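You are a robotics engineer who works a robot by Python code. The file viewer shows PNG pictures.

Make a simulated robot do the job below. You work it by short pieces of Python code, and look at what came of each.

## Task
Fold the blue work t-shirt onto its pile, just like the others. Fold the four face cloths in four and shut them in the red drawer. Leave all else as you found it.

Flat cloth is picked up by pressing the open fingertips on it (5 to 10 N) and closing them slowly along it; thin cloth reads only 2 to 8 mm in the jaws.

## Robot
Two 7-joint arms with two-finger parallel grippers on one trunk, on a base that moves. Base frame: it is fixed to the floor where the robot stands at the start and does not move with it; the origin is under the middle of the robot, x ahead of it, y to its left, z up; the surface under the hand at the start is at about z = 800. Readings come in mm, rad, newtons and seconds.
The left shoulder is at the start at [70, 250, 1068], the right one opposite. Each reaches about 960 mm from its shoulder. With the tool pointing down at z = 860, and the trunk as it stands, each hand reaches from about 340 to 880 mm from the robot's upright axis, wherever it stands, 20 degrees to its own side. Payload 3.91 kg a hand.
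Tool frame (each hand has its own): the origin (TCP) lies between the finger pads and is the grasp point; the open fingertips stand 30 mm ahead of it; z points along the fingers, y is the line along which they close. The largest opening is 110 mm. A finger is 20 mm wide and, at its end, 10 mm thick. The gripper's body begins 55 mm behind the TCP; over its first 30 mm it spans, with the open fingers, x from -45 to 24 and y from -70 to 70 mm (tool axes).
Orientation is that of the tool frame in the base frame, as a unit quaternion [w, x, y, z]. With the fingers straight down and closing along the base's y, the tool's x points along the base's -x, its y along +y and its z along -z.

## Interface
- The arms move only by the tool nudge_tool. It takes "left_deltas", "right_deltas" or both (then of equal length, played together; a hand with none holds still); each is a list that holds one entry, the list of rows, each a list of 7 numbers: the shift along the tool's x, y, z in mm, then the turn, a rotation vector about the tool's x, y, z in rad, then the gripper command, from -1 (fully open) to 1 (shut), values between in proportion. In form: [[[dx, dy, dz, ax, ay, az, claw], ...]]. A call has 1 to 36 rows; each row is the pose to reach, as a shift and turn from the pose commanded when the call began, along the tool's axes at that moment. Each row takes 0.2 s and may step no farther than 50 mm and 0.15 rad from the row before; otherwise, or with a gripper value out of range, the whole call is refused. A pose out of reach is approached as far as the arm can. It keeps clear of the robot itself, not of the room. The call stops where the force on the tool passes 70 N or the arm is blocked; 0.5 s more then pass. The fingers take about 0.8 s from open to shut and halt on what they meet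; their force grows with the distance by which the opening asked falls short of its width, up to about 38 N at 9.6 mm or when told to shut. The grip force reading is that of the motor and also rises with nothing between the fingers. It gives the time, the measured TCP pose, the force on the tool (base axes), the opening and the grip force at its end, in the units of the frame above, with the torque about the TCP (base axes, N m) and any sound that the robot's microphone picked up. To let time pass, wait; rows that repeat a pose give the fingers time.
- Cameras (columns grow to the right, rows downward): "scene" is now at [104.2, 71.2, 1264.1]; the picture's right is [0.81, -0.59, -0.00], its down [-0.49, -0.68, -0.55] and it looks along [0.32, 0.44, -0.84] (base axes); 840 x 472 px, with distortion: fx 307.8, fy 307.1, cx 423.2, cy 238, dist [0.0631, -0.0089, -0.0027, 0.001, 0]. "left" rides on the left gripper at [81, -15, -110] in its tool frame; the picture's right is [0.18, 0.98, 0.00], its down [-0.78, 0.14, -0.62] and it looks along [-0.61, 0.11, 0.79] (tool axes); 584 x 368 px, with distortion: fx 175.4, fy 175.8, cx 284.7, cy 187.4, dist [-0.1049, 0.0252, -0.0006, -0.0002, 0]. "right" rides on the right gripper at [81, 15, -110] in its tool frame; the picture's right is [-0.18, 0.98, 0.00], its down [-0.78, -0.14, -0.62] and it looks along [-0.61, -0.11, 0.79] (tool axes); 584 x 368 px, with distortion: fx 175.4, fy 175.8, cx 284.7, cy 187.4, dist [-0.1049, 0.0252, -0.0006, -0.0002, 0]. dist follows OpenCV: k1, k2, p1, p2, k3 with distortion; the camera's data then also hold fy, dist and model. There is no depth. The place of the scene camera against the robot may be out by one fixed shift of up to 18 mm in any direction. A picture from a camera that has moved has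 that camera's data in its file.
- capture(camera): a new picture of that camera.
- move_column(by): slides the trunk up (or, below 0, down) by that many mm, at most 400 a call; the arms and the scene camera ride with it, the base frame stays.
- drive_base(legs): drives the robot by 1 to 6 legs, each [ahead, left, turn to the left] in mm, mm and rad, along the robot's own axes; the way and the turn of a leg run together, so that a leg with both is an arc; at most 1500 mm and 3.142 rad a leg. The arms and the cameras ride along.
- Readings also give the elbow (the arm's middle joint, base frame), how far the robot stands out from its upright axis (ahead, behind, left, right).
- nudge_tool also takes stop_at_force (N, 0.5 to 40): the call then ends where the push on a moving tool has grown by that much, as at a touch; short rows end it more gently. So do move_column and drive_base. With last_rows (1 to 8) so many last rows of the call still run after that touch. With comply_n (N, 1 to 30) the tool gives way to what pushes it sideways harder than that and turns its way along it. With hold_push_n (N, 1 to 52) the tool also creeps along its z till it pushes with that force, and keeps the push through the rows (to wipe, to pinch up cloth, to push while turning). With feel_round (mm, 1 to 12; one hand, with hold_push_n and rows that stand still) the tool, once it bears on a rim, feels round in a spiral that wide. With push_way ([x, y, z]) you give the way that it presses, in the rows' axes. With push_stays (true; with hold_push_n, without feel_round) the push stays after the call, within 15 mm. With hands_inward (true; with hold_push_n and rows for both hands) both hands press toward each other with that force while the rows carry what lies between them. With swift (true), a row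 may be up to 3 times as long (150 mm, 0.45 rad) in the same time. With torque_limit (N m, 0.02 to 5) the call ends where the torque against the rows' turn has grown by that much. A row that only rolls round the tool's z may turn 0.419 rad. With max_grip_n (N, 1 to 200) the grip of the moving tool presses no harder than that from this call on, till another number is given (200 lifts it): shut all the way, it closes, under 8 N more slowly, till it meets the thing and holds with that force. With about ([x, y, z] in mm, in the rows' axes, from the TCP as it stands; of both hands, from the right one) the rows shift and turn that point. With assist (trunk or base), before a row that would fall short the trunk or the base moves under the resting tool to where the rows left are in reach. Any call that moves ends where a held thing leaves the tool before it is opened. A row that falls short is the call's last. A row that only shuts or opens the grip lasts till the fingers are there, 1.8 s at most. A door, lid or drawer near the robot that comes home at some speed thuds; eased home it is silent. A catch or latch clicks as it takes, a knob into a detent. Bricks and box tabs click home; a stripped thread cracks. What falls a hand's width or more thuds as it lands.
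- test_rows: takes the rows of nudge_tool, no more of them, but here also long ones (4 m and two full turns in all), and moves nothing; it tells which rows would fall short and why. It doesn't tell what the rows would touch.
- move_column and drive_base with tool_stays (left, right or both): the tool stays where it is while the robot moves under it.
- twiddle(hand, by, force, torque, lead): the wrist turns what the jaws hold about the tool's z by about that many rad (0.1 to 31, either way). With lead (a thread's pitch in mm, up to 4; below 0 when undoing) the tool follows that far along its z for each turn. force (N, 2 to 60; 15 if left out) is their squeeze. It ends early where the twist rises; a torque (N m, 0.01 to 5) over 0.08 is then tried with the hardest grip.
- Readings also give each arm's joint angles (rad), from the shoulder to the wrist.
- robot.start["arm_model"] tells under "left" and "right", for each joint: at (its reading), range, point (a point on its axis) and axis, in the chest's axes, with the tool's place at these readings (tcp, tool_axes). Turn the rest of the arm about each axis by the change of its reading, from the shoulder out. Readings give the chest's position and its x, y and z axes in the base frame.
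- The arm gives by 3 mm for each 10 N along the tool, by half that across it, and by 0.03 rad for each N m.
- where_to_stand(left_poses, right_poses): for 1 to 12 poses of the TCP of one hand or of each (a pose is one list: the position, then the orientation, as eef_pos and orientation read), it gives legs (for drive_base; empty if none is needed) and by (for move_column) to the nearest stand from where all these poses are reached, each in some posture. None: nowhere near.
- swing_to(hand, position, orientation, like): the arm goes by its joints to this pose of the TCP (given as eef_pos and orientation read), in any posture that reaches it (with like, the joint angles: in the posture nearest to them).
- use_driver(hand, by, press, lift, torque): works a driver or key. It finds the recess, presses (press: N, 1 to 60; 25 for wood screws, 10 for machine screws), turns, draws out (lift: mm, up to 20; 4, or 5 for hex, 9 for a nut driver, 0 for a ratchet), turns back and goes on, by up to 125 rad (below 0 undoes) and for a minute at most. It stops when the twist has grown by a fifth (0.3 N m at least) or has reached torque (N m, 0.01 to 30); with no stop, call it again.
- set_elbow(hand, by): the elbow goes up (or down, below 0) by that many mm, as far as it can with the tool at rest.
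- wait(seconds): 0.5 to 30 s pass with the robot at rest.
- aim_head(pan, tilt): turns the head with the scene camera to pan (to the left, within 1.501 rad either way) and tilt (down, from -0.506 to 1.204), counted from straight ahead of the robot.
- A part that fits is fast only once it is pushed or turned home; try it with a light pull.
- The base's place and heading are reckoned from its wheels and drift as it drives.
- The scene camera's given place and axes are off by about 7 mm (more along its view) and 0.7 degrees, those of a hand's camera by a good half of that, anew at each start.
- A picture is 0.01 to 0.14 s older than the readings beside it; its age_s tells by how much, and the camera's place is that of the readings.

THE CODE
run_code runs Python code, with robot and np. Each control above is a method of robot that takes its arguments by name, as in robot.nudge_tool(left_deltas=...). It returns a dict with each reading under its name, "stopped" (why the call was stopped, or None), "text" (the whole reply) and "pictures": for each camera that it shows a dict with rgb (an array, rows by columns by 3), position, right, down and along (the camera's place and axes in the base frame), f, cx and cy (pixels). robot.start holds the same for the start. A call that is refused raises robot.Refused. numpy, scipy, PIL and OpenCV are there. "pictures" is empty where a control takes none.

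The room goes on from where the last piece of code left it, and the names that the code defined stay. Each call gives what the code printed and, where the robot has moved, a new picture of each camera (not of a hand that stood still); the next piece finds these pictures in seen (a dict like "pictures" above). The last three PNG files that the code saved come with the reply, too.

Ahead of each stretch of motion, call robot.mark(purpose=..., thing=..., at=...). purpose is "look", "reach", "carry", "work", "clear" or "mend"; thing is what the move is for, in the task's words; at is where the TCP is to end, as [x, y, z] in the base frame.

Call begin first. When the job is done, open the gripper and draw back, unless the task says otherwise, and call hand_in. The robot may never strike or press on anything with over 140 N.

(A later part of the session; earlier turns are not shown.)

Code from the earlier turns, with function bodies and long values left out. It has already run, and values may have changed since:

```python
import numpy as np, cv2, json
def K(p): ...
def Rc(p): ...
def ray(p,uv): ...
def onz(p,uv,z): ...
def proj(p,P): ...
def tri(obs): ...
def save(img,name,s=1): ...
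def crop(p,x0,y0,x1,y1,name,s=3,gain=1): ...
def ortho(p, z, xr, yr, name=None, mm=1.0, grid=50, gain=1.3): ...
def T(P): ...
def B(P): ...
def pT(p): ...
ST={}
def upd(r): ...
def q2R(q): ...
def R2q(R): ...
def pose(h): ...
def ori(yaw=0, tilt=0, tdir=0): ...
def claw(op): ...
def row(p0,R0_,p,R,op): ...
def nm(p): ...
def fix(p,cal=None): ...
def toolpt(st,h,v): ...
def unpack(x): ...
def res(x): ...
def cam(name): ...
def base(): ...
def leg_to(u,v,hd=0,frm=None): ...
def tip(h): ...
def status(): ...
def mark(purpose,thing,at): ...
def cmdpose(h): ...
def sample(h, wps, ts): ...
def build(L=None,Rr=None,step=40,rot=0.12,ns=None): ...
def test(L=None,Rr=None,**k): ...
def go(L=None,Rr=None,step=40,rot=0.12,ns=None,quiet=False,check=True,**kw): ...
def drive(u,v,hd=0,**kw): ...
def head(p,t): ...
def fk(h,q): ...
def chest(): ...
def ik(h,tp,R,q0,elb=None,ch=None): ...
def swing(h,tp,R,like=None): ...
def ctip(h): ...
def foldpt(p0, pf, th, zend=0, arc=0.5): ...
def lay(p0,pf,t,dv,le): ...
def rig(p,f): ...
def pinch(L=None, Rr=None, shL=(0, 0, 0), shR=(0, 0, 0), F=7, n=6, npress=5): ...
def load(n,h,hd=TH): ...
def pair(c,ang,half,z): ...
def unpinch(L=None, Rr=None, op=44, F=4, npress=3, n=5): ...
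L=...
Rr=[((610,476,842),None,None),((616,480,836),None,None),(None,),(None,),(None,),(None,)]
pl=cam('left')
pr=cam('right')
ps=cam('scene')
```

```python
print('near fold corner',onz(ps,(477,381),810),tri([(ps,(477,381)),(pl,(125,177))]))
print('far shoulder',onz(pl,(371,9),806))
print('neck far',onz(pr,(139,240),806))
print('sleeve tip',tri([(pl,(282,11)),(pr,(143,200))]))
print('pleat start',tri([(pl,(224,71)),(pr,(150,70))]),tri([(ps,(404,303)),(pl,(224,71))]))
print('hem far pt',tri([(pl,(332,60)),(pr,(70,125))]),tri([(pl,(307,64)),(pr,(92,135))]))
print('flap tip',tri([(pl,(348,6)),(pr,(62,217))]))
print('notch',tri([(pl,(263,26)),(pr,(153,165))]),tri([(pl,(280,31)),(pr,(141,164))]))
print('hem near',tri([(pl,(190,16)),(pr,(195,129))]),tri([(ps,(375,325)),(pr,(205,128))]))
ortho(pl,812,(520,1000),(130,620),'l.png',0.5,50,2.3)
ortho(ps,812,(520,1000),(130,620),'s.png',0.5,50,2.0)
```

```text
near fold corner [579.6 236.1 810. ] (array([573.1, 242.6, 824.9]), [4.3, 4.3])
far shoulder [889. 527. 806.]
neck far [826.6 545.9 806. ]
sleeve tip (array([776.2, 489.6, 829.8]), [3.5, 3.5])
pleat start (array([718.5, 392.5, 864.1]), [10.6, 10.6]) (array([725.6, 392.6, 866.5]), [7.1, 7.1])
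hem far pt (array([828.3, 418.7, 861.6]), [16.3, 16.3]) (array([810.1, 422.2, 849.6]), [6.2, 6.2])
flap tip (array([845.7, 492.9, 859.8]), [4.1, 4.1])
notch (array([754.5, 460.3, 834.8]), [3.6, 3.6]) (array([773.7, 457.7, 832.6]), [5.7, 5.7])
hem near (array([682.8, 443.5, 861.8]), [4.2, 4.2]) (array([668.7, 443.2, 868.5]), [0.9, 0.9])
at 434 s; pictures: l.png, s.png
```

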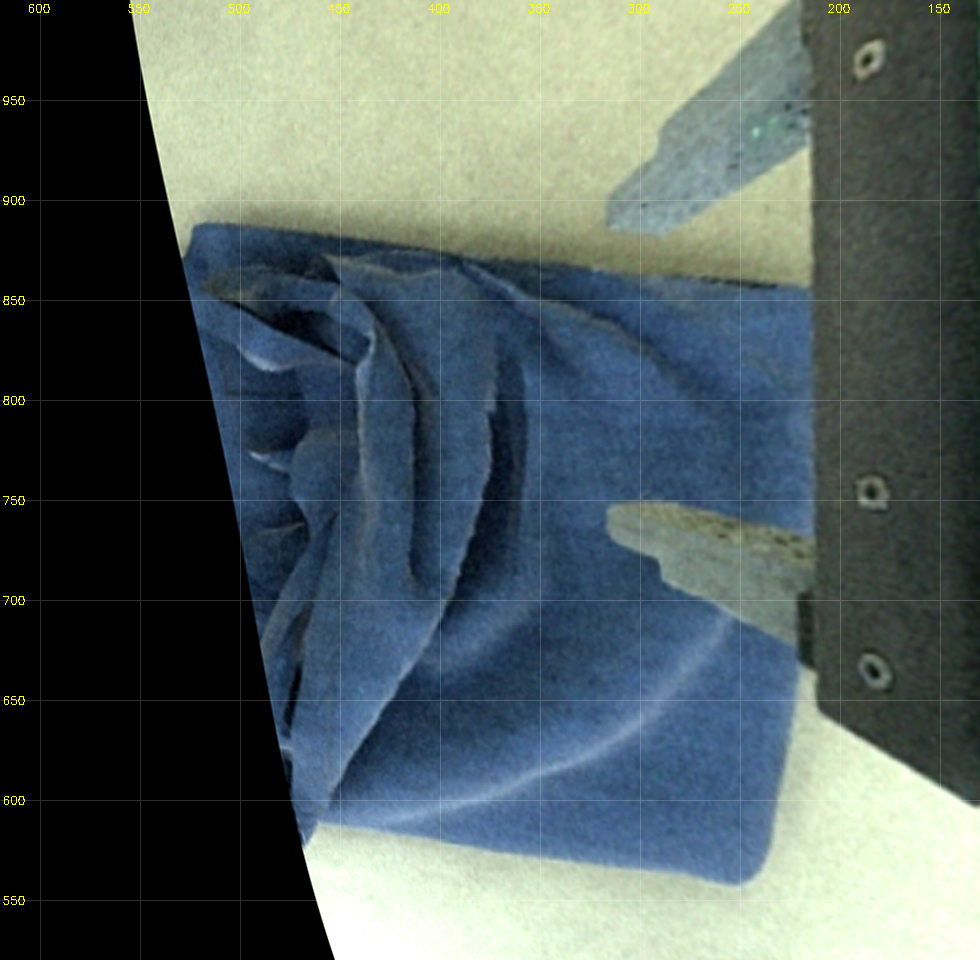

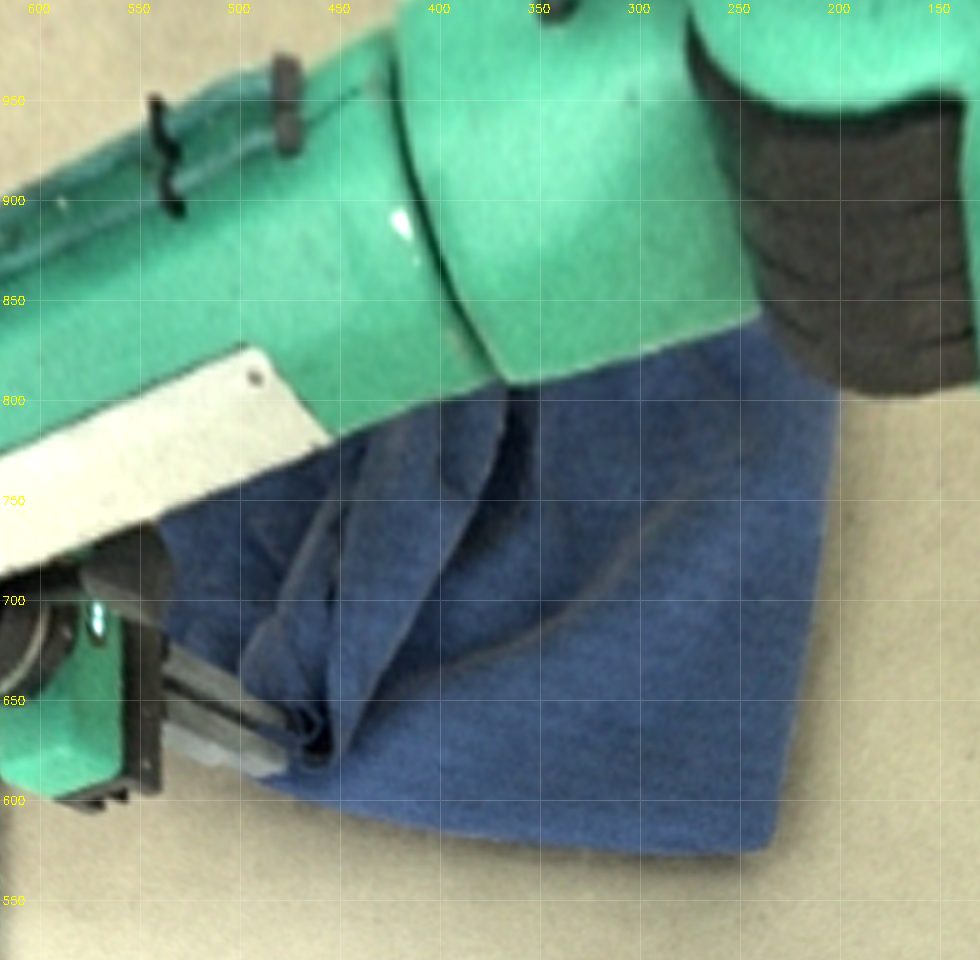

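```python
mark('mend','blue t-shirt hem',(808,460,900))
Rg=ori(-185,45,-95)
L=[((812,400,930),ori(-135,10,-95),60),((810,445,886),Rg,44)]
test(L,None,ns=[7,7])
go(L,None,ns=[7,7])
pl2=cam('left');pr2=cam('right')
crop(pl2,120,0,460,220,'l.png',4,2.6);crop(pr2,0,30,310,280,'r.png',4,2.6)
```

```text
15 rows: every row is in reach
t 437.3 stopped None base [199.832, 340.353, -0.001] chest z 1243.5
left tip [810.1 444.7 885.3] z [-0.06, -0.71, -0.7] yaw 175 F [-0.3  0.7  0. ] open 44.0 grip 0.1 elbow [ 542.9  840.4 1095.1] q [1.06, 0.72, -1.33, 1.52, 1.9, -1.01, -2.71]
right tip [615.8 479.1 835.8] z [0.0, -0.53, -0.85] yaw 90 F [-0.6 -1.1 -1.4] open 5.6 grip 24.6 elbow [ 628.1  250.2 1160. ] q [1.36, -0.36, -1.97, 1.25, 1.53, -1.76, 0.1]
["left joints allow a turn about the tool's z of: [0.175, -6.283]"]
at 437 s; pictures: scene, left, l.png, r.png
```

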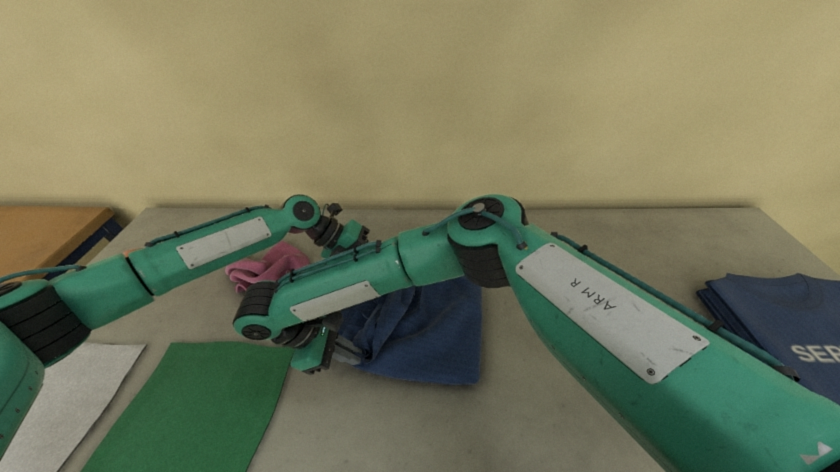

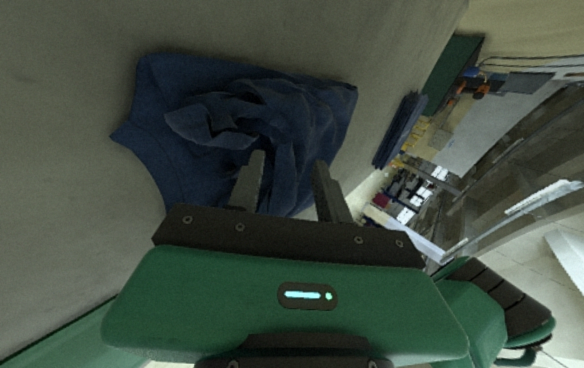

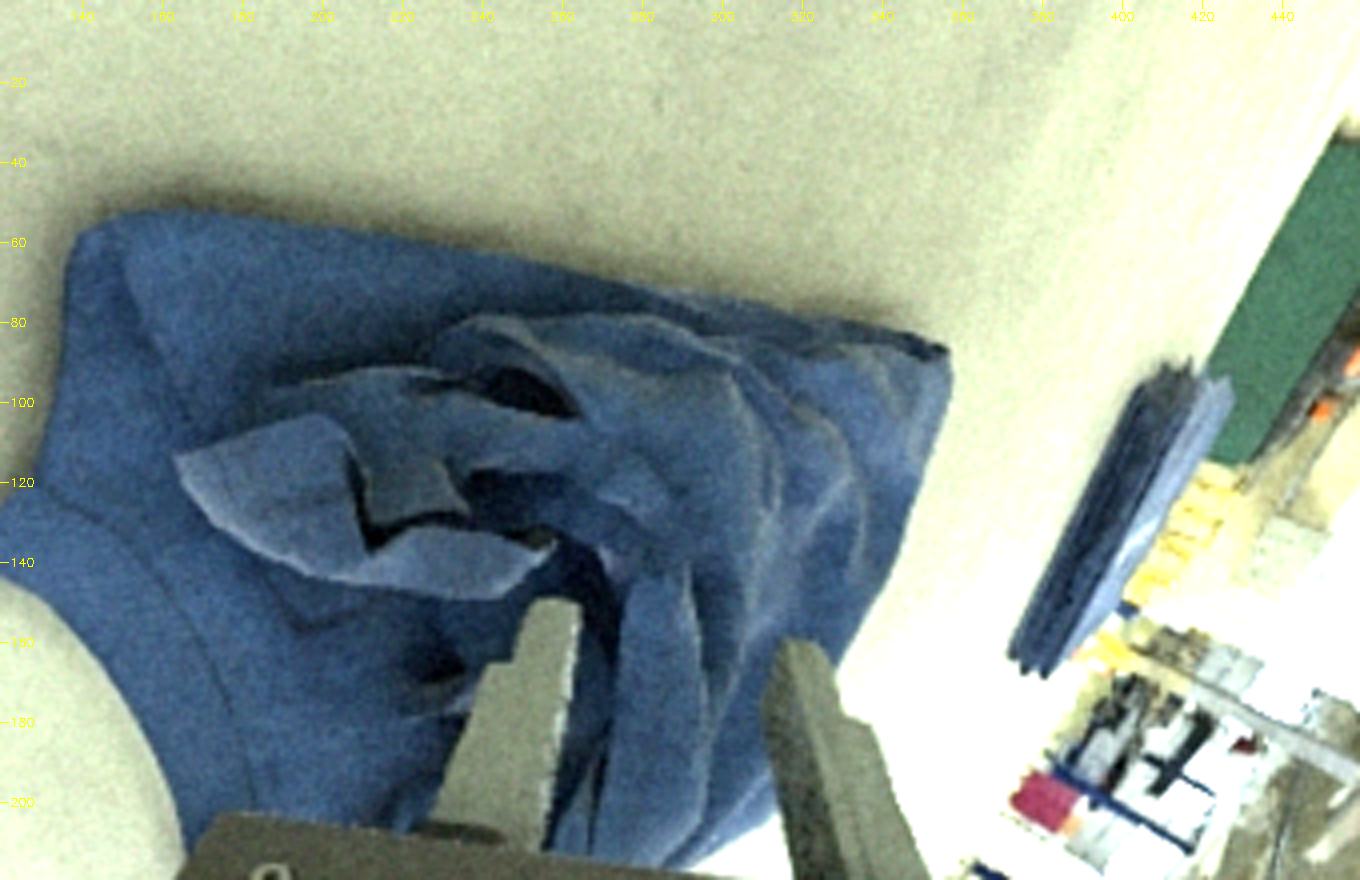

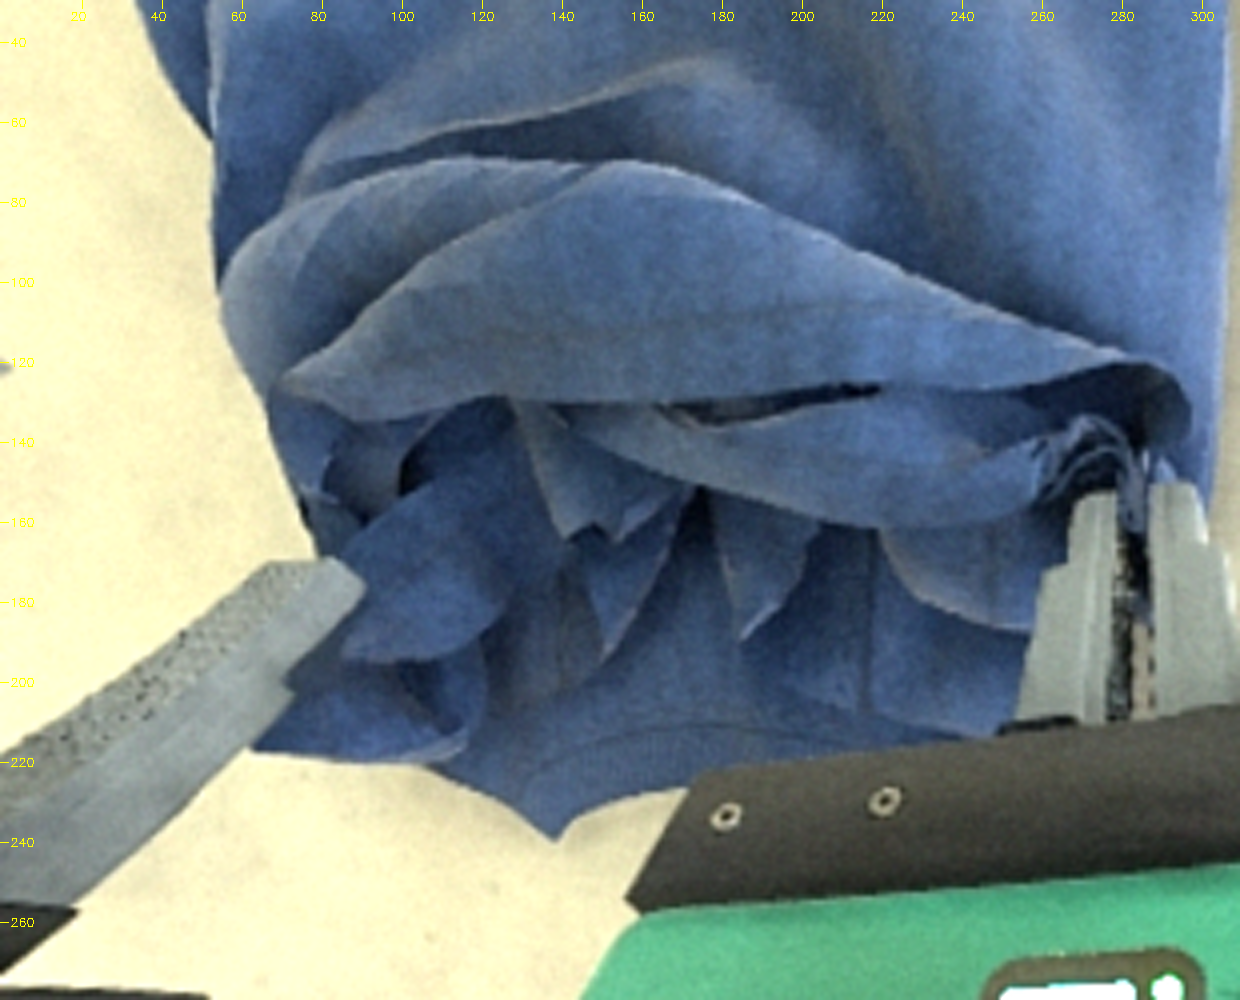

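```python
print('flap tip',tri([(pl,(348,6)),(pl2,(164,114)),(pr,(62,217))]))
print('flap low',tri([(pl,(312,27)),(pl2,(210,146)),(pr,(88,194))]))
print('hem corner',tri([(pl,(307,64)),(pl2,(277,144)),(pr,(92,135))]))
print('loop',tri([(pl,(332,60)),(pl2,(270,124)),(pr,(70,125))]))
print('far corner',tri([(pl,(349,59)),(pl2,(228,91))]))
print('pleat2',tri([(pl,(334,108)),(pl2,(302,93))]))
def draw(p,pts,name,box,s=4,gain=2.5):
    q=dict(p);im=np.clip(p['rgb'].astype(float)*gain,0,255).astype(np.uint8)
    x0,y0,x1,y1=box;im=cv2.resize(im[y0:y1,x0:x1],None,fx=s,fy=s,interpolation=cv2.INTER_CUBIC)
    for i,P in enumerate(pts):
        uv=np.ravel(proj(p,np.array(P,float)));c=(int((uv[0]-x0+.5)*s),int((uv[1]-y0+.5)*s))
        cv2.circle(im,c,4,(255,60,60),-1);cv2.putText(im,str(i),(c[0]+5,c[1]-5),0,.5,(255,255,0),1)
    save(im,name)
c=np.array([815,402,843.]);y=Rg[:,1]
pts=[c,c+22*y,c-22*y,c-20*Rg[:,2]]
print(pts)
draw(pl2,pts,'l.png',(120,0,460,220));draw(pr2,pts,'r.png',(0,30,310,280));draw(pl,pts,'l0.png',(190,0,380,140),6)
```

```text
flap tip (array([856.7, 507.3, 844.5]), [10.8, 16.7, 15.1])
flap low (array([820.9, 481.4, 839.1]), [11.7, 13.5, 13.1])
hem corner (array([810.4, 423. , 848. ]), [5.9, 1.6, 6.6])
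loop (array([833.1, 424. , 849.5]), [14.9, 10.9, 20.9])
far corner (array([866. , 459.9, 817.5]), [5.5, 5.5])
pleat2 (array([858.5, 388.1, 841.2]), [0.4, 0.4])
[array([815., 402., 843.]), array([813.6, 386.5, 858.6]), array([816.4, 417.5, 827.4]), array([816.2, 416.1, 857.1])]
at 437 s; pictures: l.png, r.png, l0.png
```

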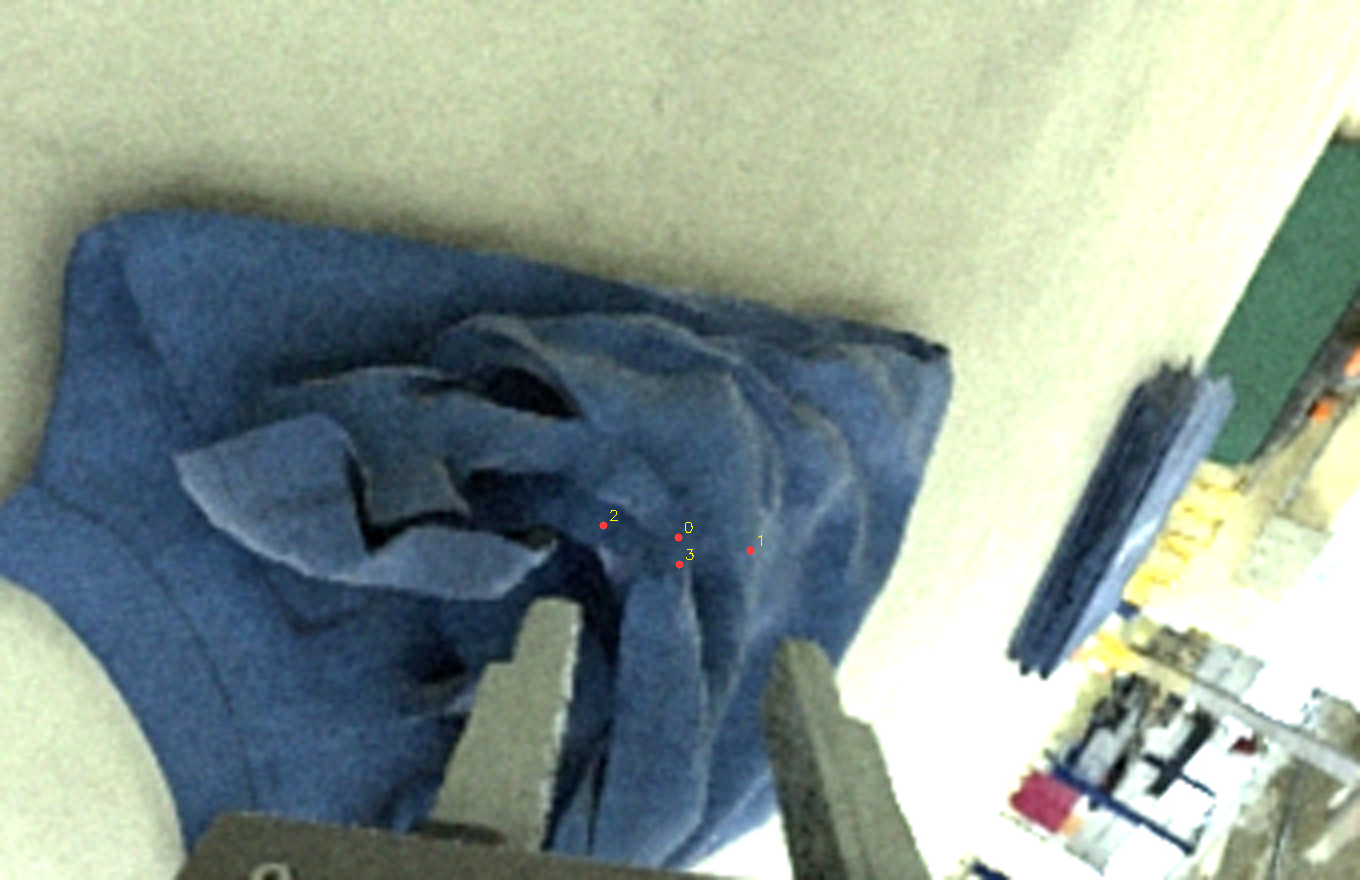

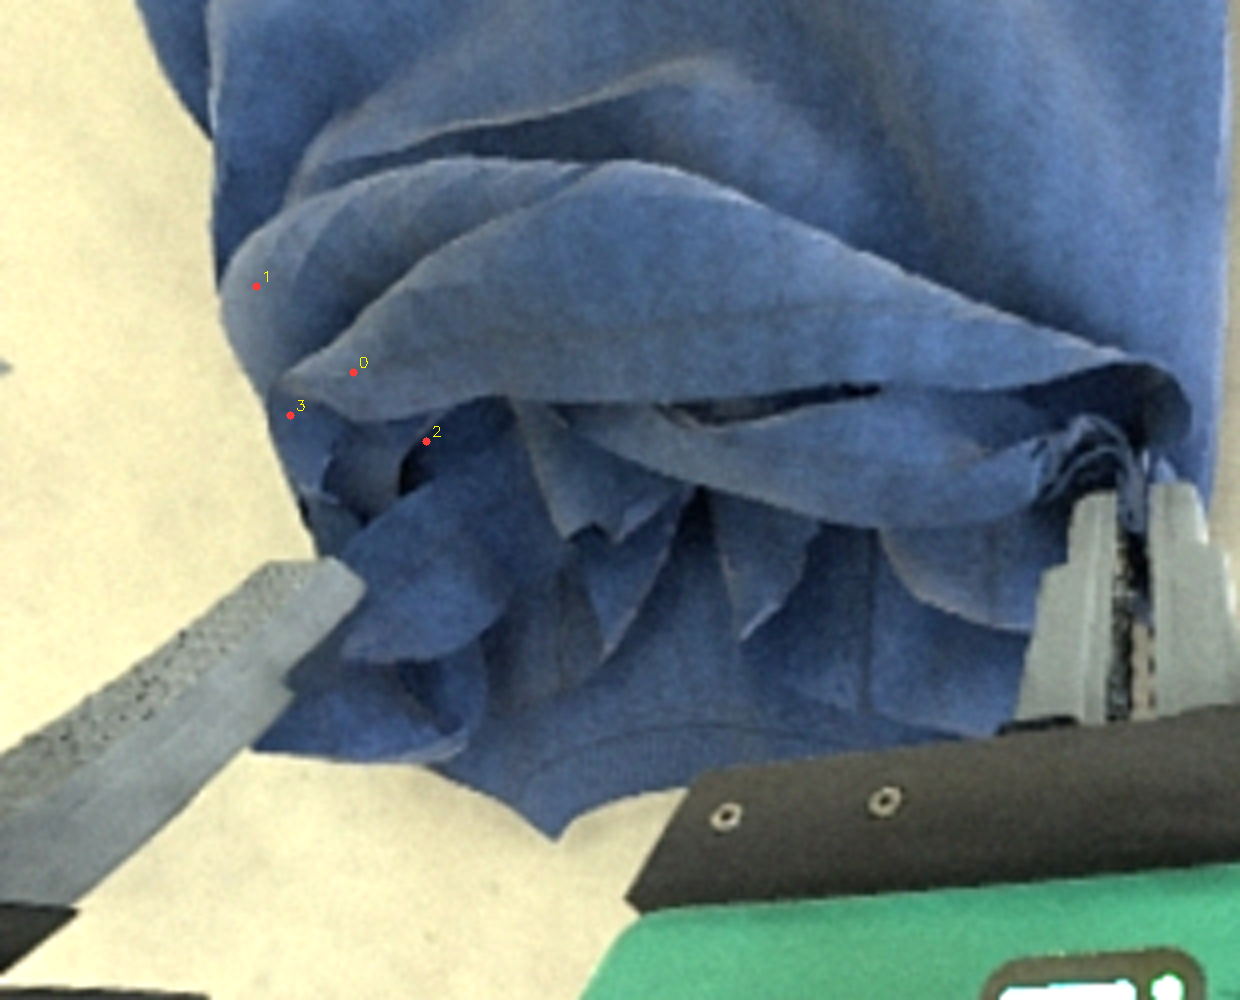

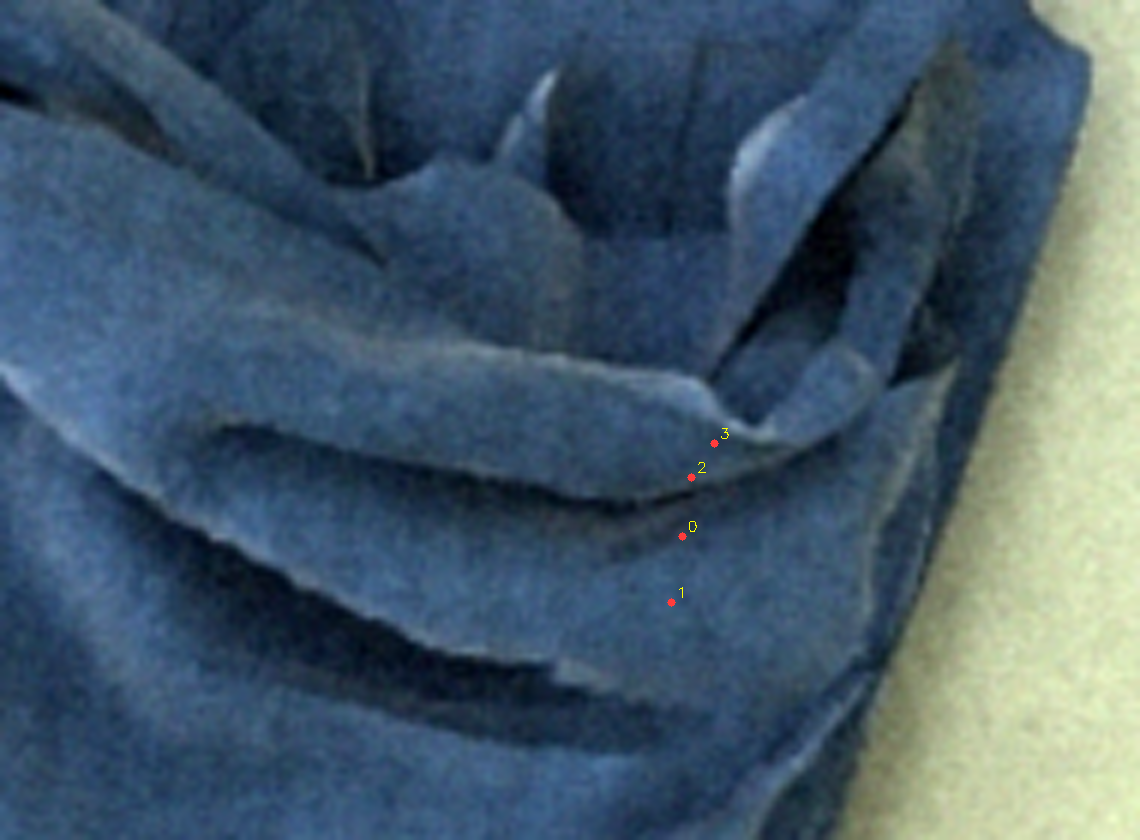

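```python
mark('mend','blue t-shirt hem',(814,423,861))
go([((812,402,840),Rg,44),(None,None,0),(None,None,0)],None,ns=[4,5,2])
if ST['left_opening']>1.6:
    mark('mend','blue t-shirt hem',(835,500,868))
    go([((820,440,856),None,0),((832,478,848),None,0)],None,ns=[4,4])
pl2=cam('left');pr2=cam('right');ps=cam('scene')
crop(pl2,120,0,460,220,'l.png',4,2.6);crop(pr2,0,0,330,280,'r.png',4,2.6)
```

```text
t 445.3 stopped None base [199.739, 340.392, -0.001] chest z 1243.0
left tip [811.4 403.  840.1] z [-0.06, -0.7, -0.71] yaw 175 F [-0.   0.7  0.4] open 2.5 grip 24.2 elbow [ 559.1  806.1 1073.2] q [1.03, 0.61, -1.38, 1.44, 1.86, -0.95, -2.71]
right tip [615.7 479.1 836. ] z [0.0, -0.54, -0.84] yaw 90 F [-0.8 -0.9 -1.2] open 5.6 grip 25.0 elbow [ 628.1  250.2 1160. ] q [1.36, -0.36, -1.97, 1.25, 1.53, -1.76, 0.1]
["left joints allow a turn about the tool's z of: [0.175, -6.283]"]
t 447.4 stopped None base [199.739, 340.392, -0.001] chest z 1243.0
left tip [832.9 477.7 848.2] z [-0.07, -0.7, -0.71] yaw 175 F [-0.5  0.4  0.3] open 2.5 grip 23.9 elbow [ 542.6  833.8 1083. ] q [1.03, 0.7, -1.32, 1.37, 1.94, -1.05, -2.86]
right tip [615.7 479.1 836. ] z [0.0, -0.54, -0.84] yaw 90 F [-0.4 -1.  -1.3] open 5.6 grip 25.1 elbow [ 628.1  250.2 1160. ] q [1.36, -0.36, -1.97, 1.26, 1.53, -1.76, 0.1]
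["left joints allow a turn about the tool's z of: [0.175, -6.283]"]
at 448 s; pictures: scene, left, l.png, r.png
```

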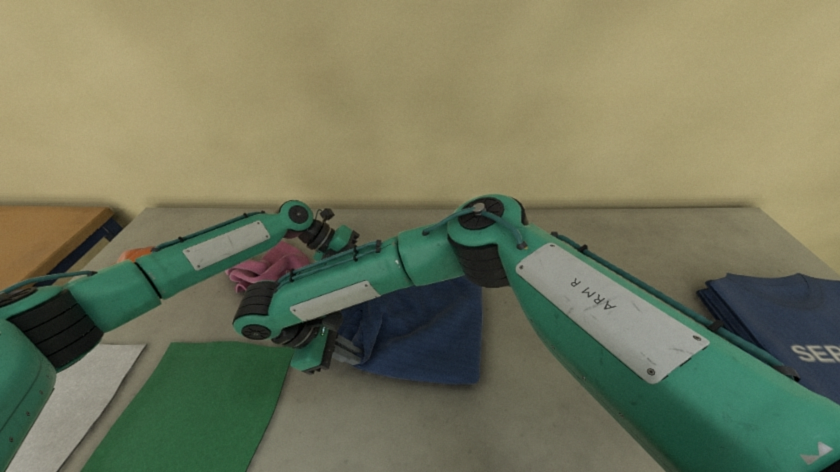

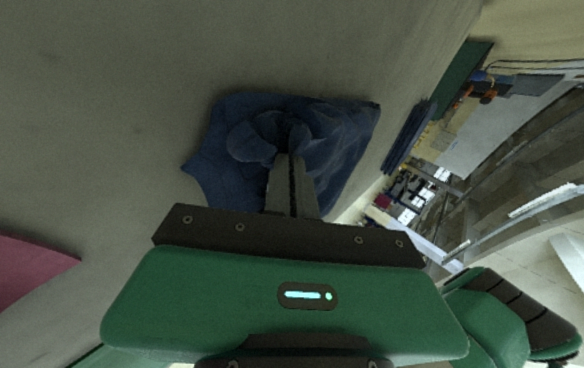

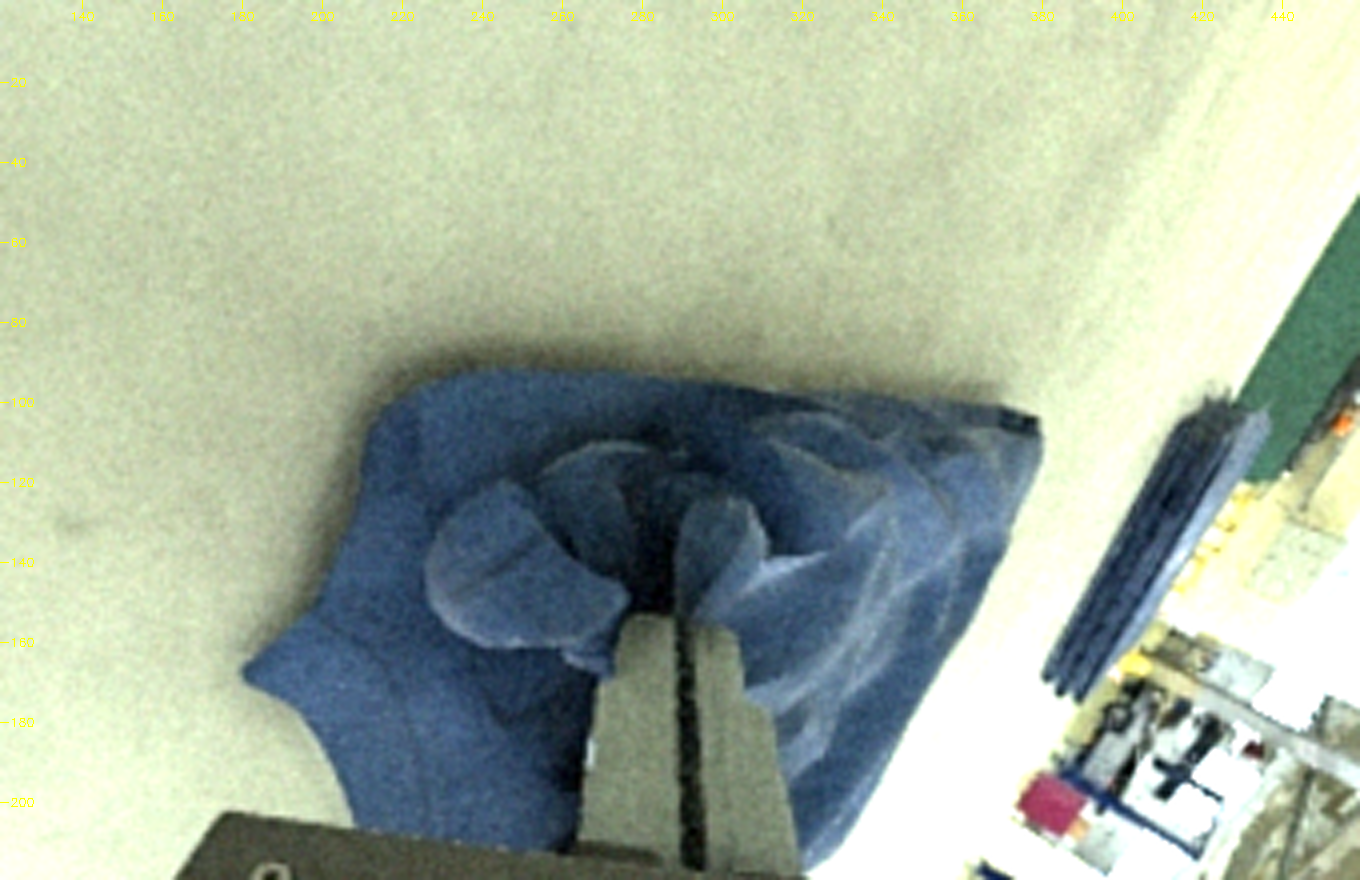

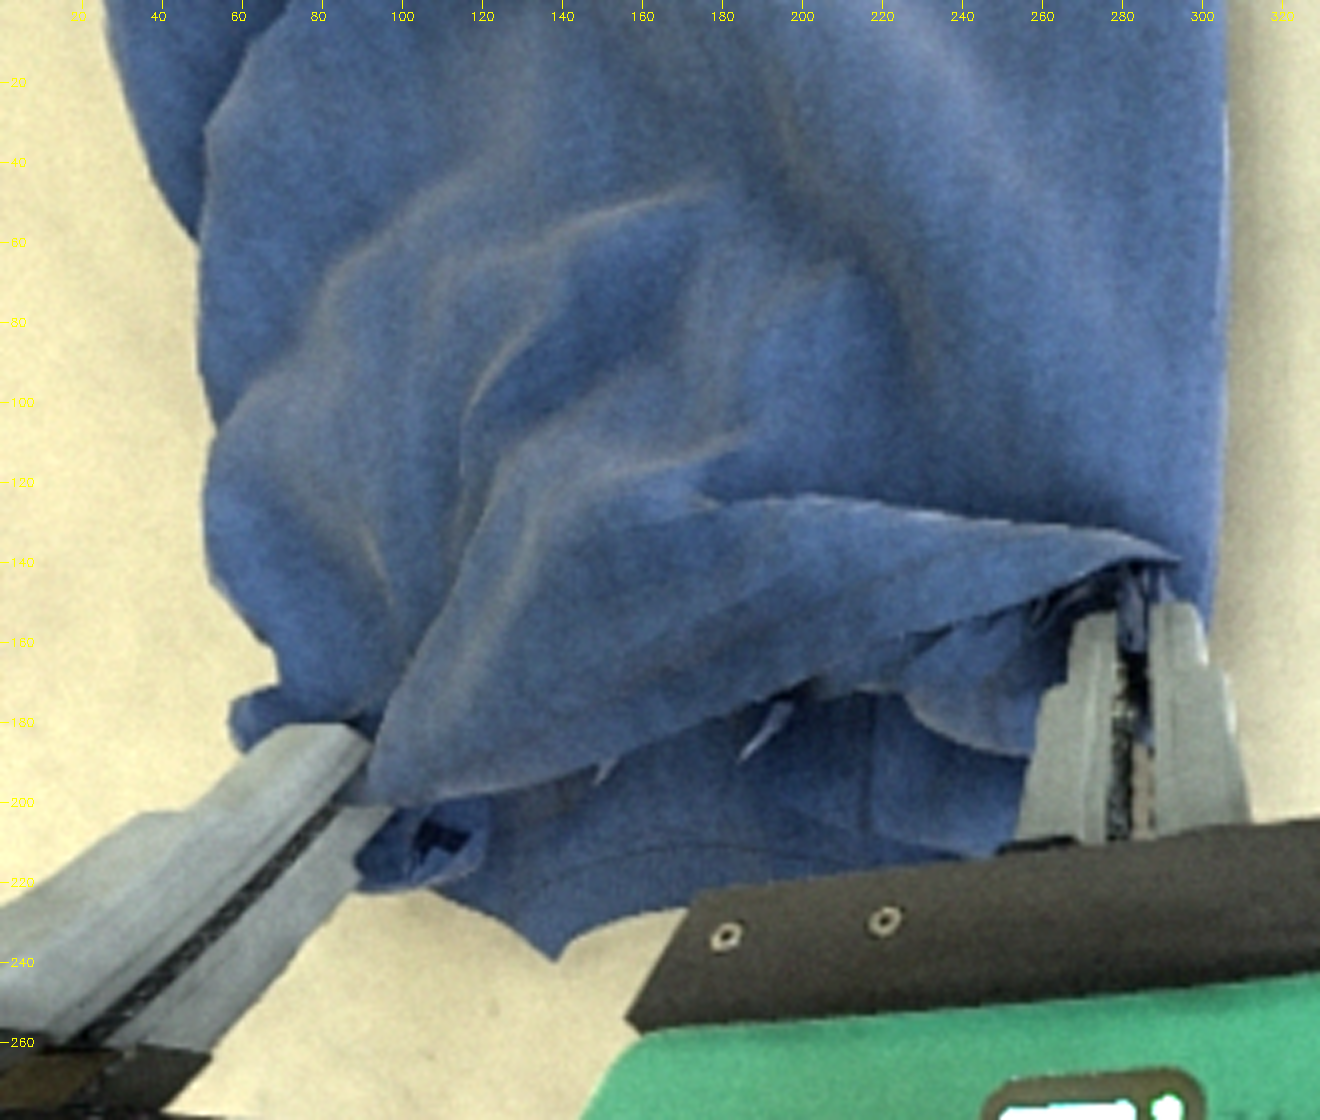

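```python
status()
print(ctip('left'),ctip('right'))
pr2=cam('right');ortho(pr2,838,(520,1000),(130,620),'r.png',0.5,50,2.3)
```

```text
t 447.4 stopped None base [199.739, 340.392, -0.001] chest z 1243.0
left tip [832.9 477.7 848.2] z [-0.07, -0.7, -0.71] yaw 175 F [-0.5  0.4  0.3] open 2.5 grip 23.9 elbow [ 542.6  833.8 1083. ] q [1.03, 0.7, -1.32, 1.37, 1.94, -1.05, -2.86]
right tip [615.7 479.1 836. ] z [0.0, -0.54, -0.84] yaw 90 F [-0.4 -1.  -1.3] open 5.6 grip 25.1 elbow [ 628.1  250.2 1160. ] q [1.36, -0.36, -1.97, 1.26, 1.53, -1.76, 0.1]
["left joints allow a turn about the tool's z of: [0.175, -6.283]"]
[832.9 477.7 848.2] [615.7 479.1 836. ]
at 453 s; pictures: r.png
```

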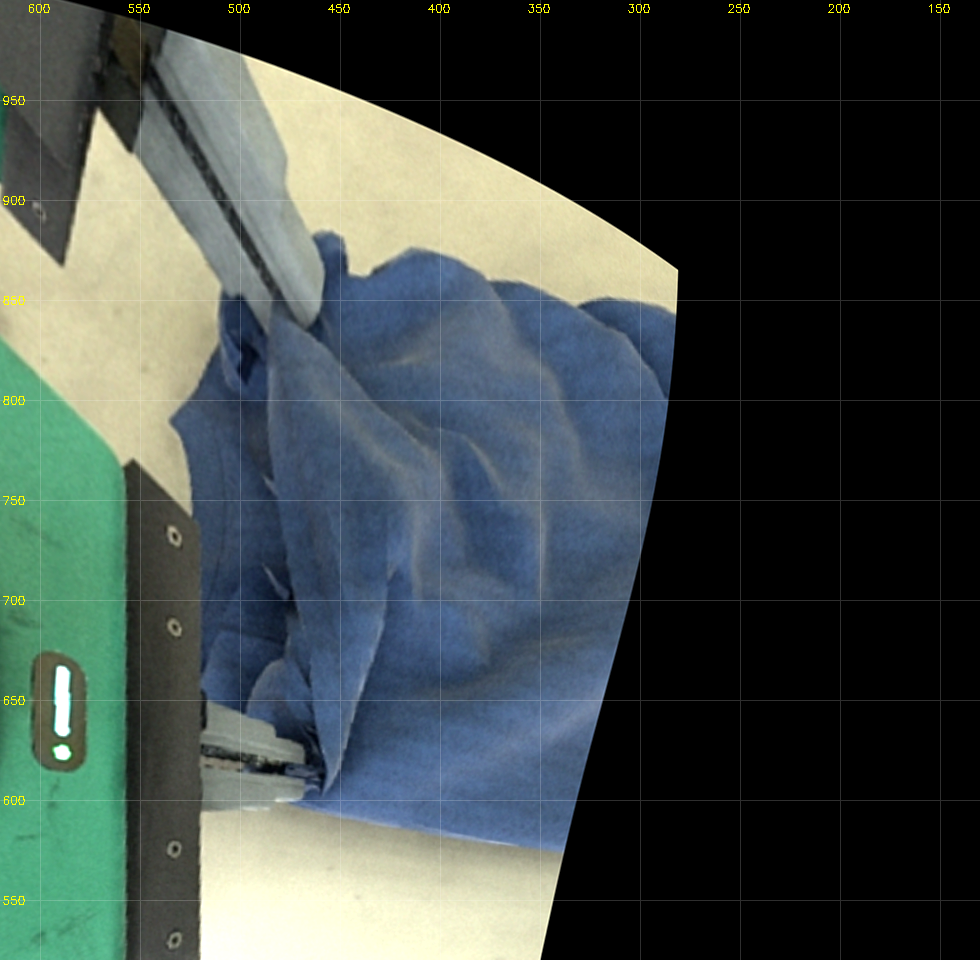

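```python
mark('work','blue t-shirt hem',(842,520,860))
go([((840,500,838),None,0)],[((620,484,832),None,0)],ns=[4],quiet=True)
mark('clear','blue t-shirt',(850,520,1000))
L=[((840,502,838),None,16),((843,528,862),None,24),((850,545,930),ori(-165,25,-95),40),((860,520,990),ori(-130,0,0),60)]
Rr=[((620,486,832),None,26),((620,502,858),None,30),((615,470,930),ori(90,12,-90),44),((600,330,990),ori(80,0,0),60)]
test(L,Rr,ns=[3,3,4,6])
go(L,Rr,ns=[3,3,4,6])
pl=cam('left');pr=cam('right');ps=cam('scene')
ortho(pr,822,(520,1000),(130,620),'r.png',0.5,50,2.3)
ortho(pl,822,(520,1000),(130,620),'l.png',0.5,50,2.3)
ortho(ps,822,(520,1000),(130,620),'s.png',0.5,50,2.0)
```

```text
16 rows: every row is in reach
t 458.6 stopped None base [199.739, 340.392, -0.001] chest z 1241.7
left tip [859.6 520.1 990.7] z [0.01, 0.0, -1.0] yaw -130 F [-0.6  0.7  0. ] open 59.9 grip 0.0 elbow [ 610.9  797.7 1232.1] q [1.54, 0.59, -1.6, 1.5, 1.54, -1.52, -1.36]
right tip [600.8 329.6 990.1] z [0.0, -0.0, -1.0] yaw 80 F [ 1.  -0.6  0.6] open 60.2 grip 0.1 elbow [ 650.4  -37.  1235.2] q [1.56, 0.38, -1.64, 2.14, 1.51, -1.52, 0.38]
["left joints allow a turn about the tool's z of: [1.571, -4.363]", "right joints allow a turn about the tool's z of: [2.618, -3.316]"]
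at 459 s; pictures: scene, right, left, r.png, l.png, s.png
```

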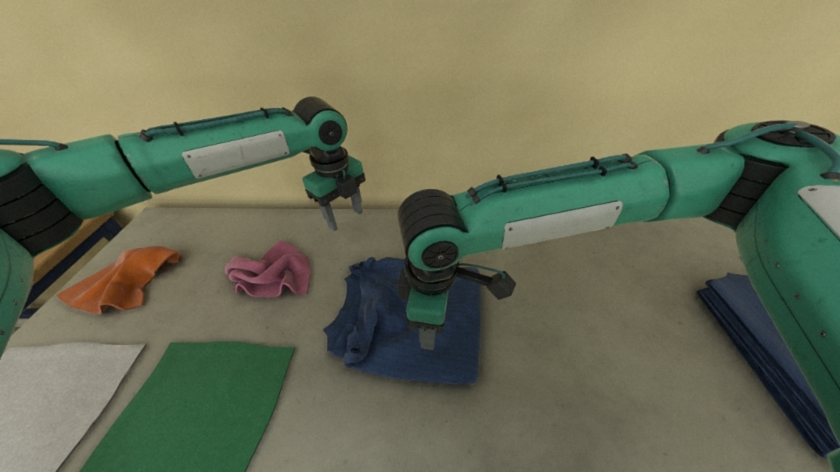

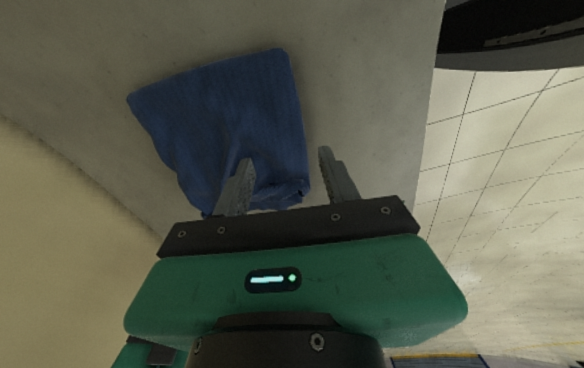

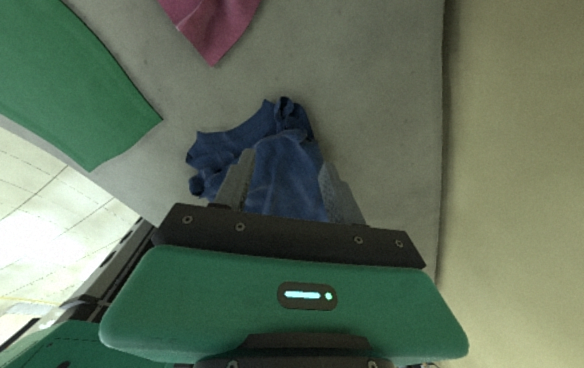

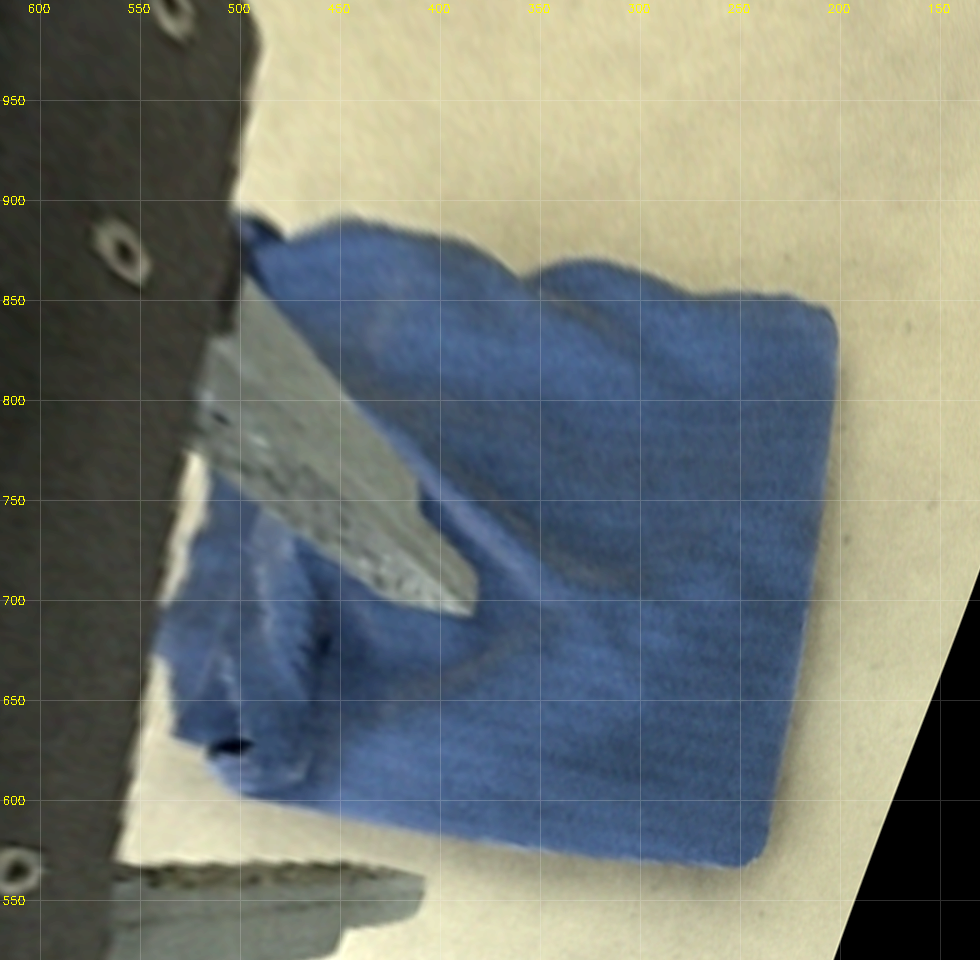

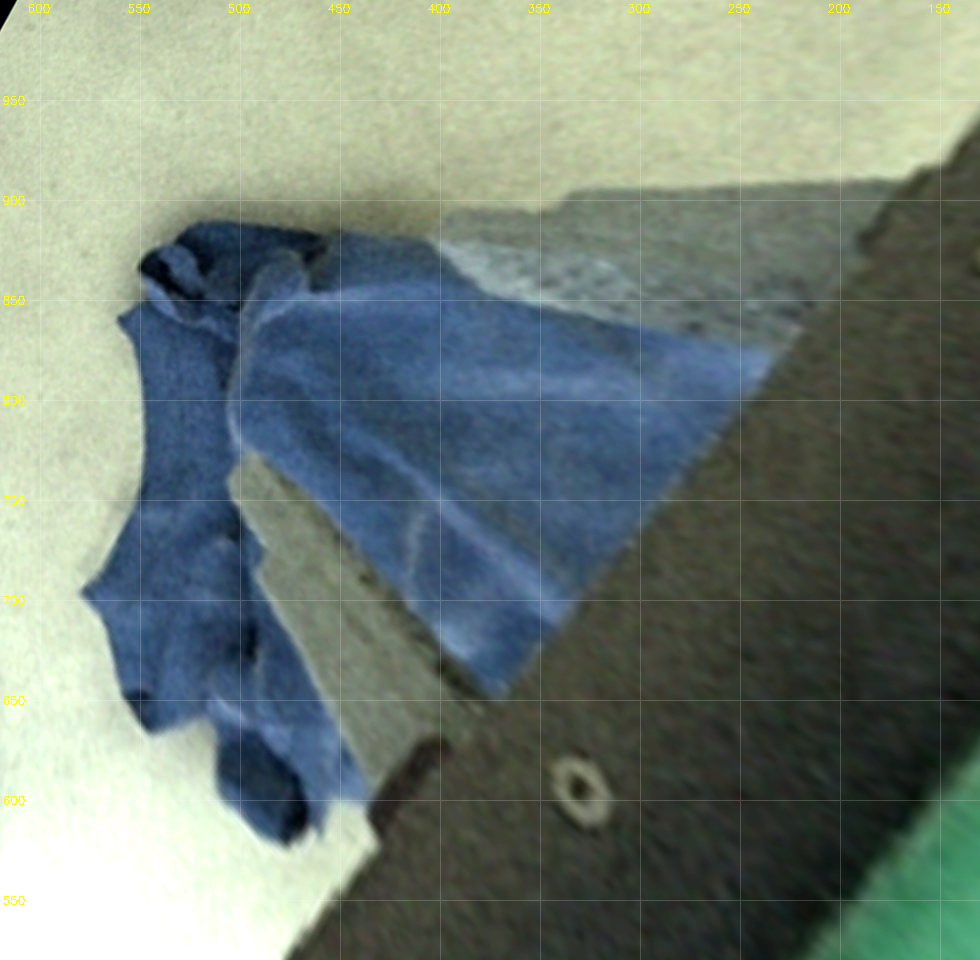

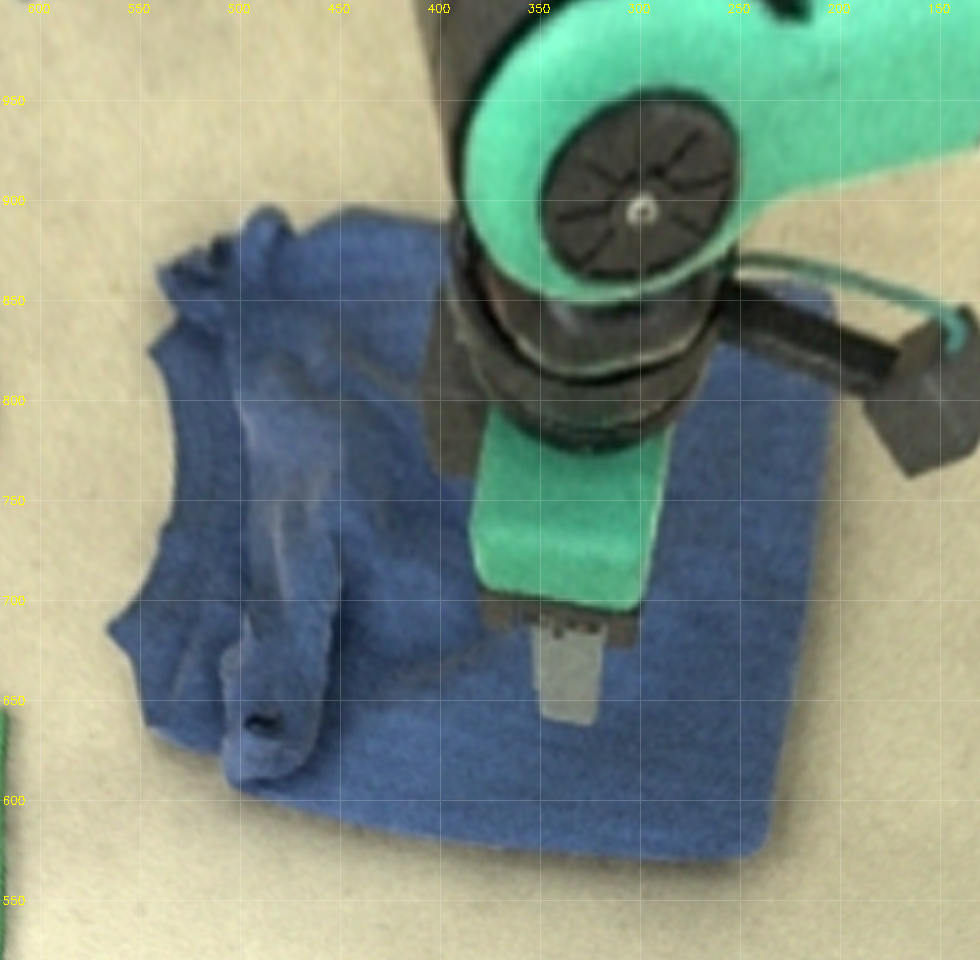

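```python
crop(ps,315,245,415,385,'s.png',9,2.2);crop(pl,175,85,335,215,'l.png',8,2.6);crop(pr,230,130,330,220,'r.png',10,2.8)
```

```text
at 459 s; pictures: s.png, l.png, r.png
```

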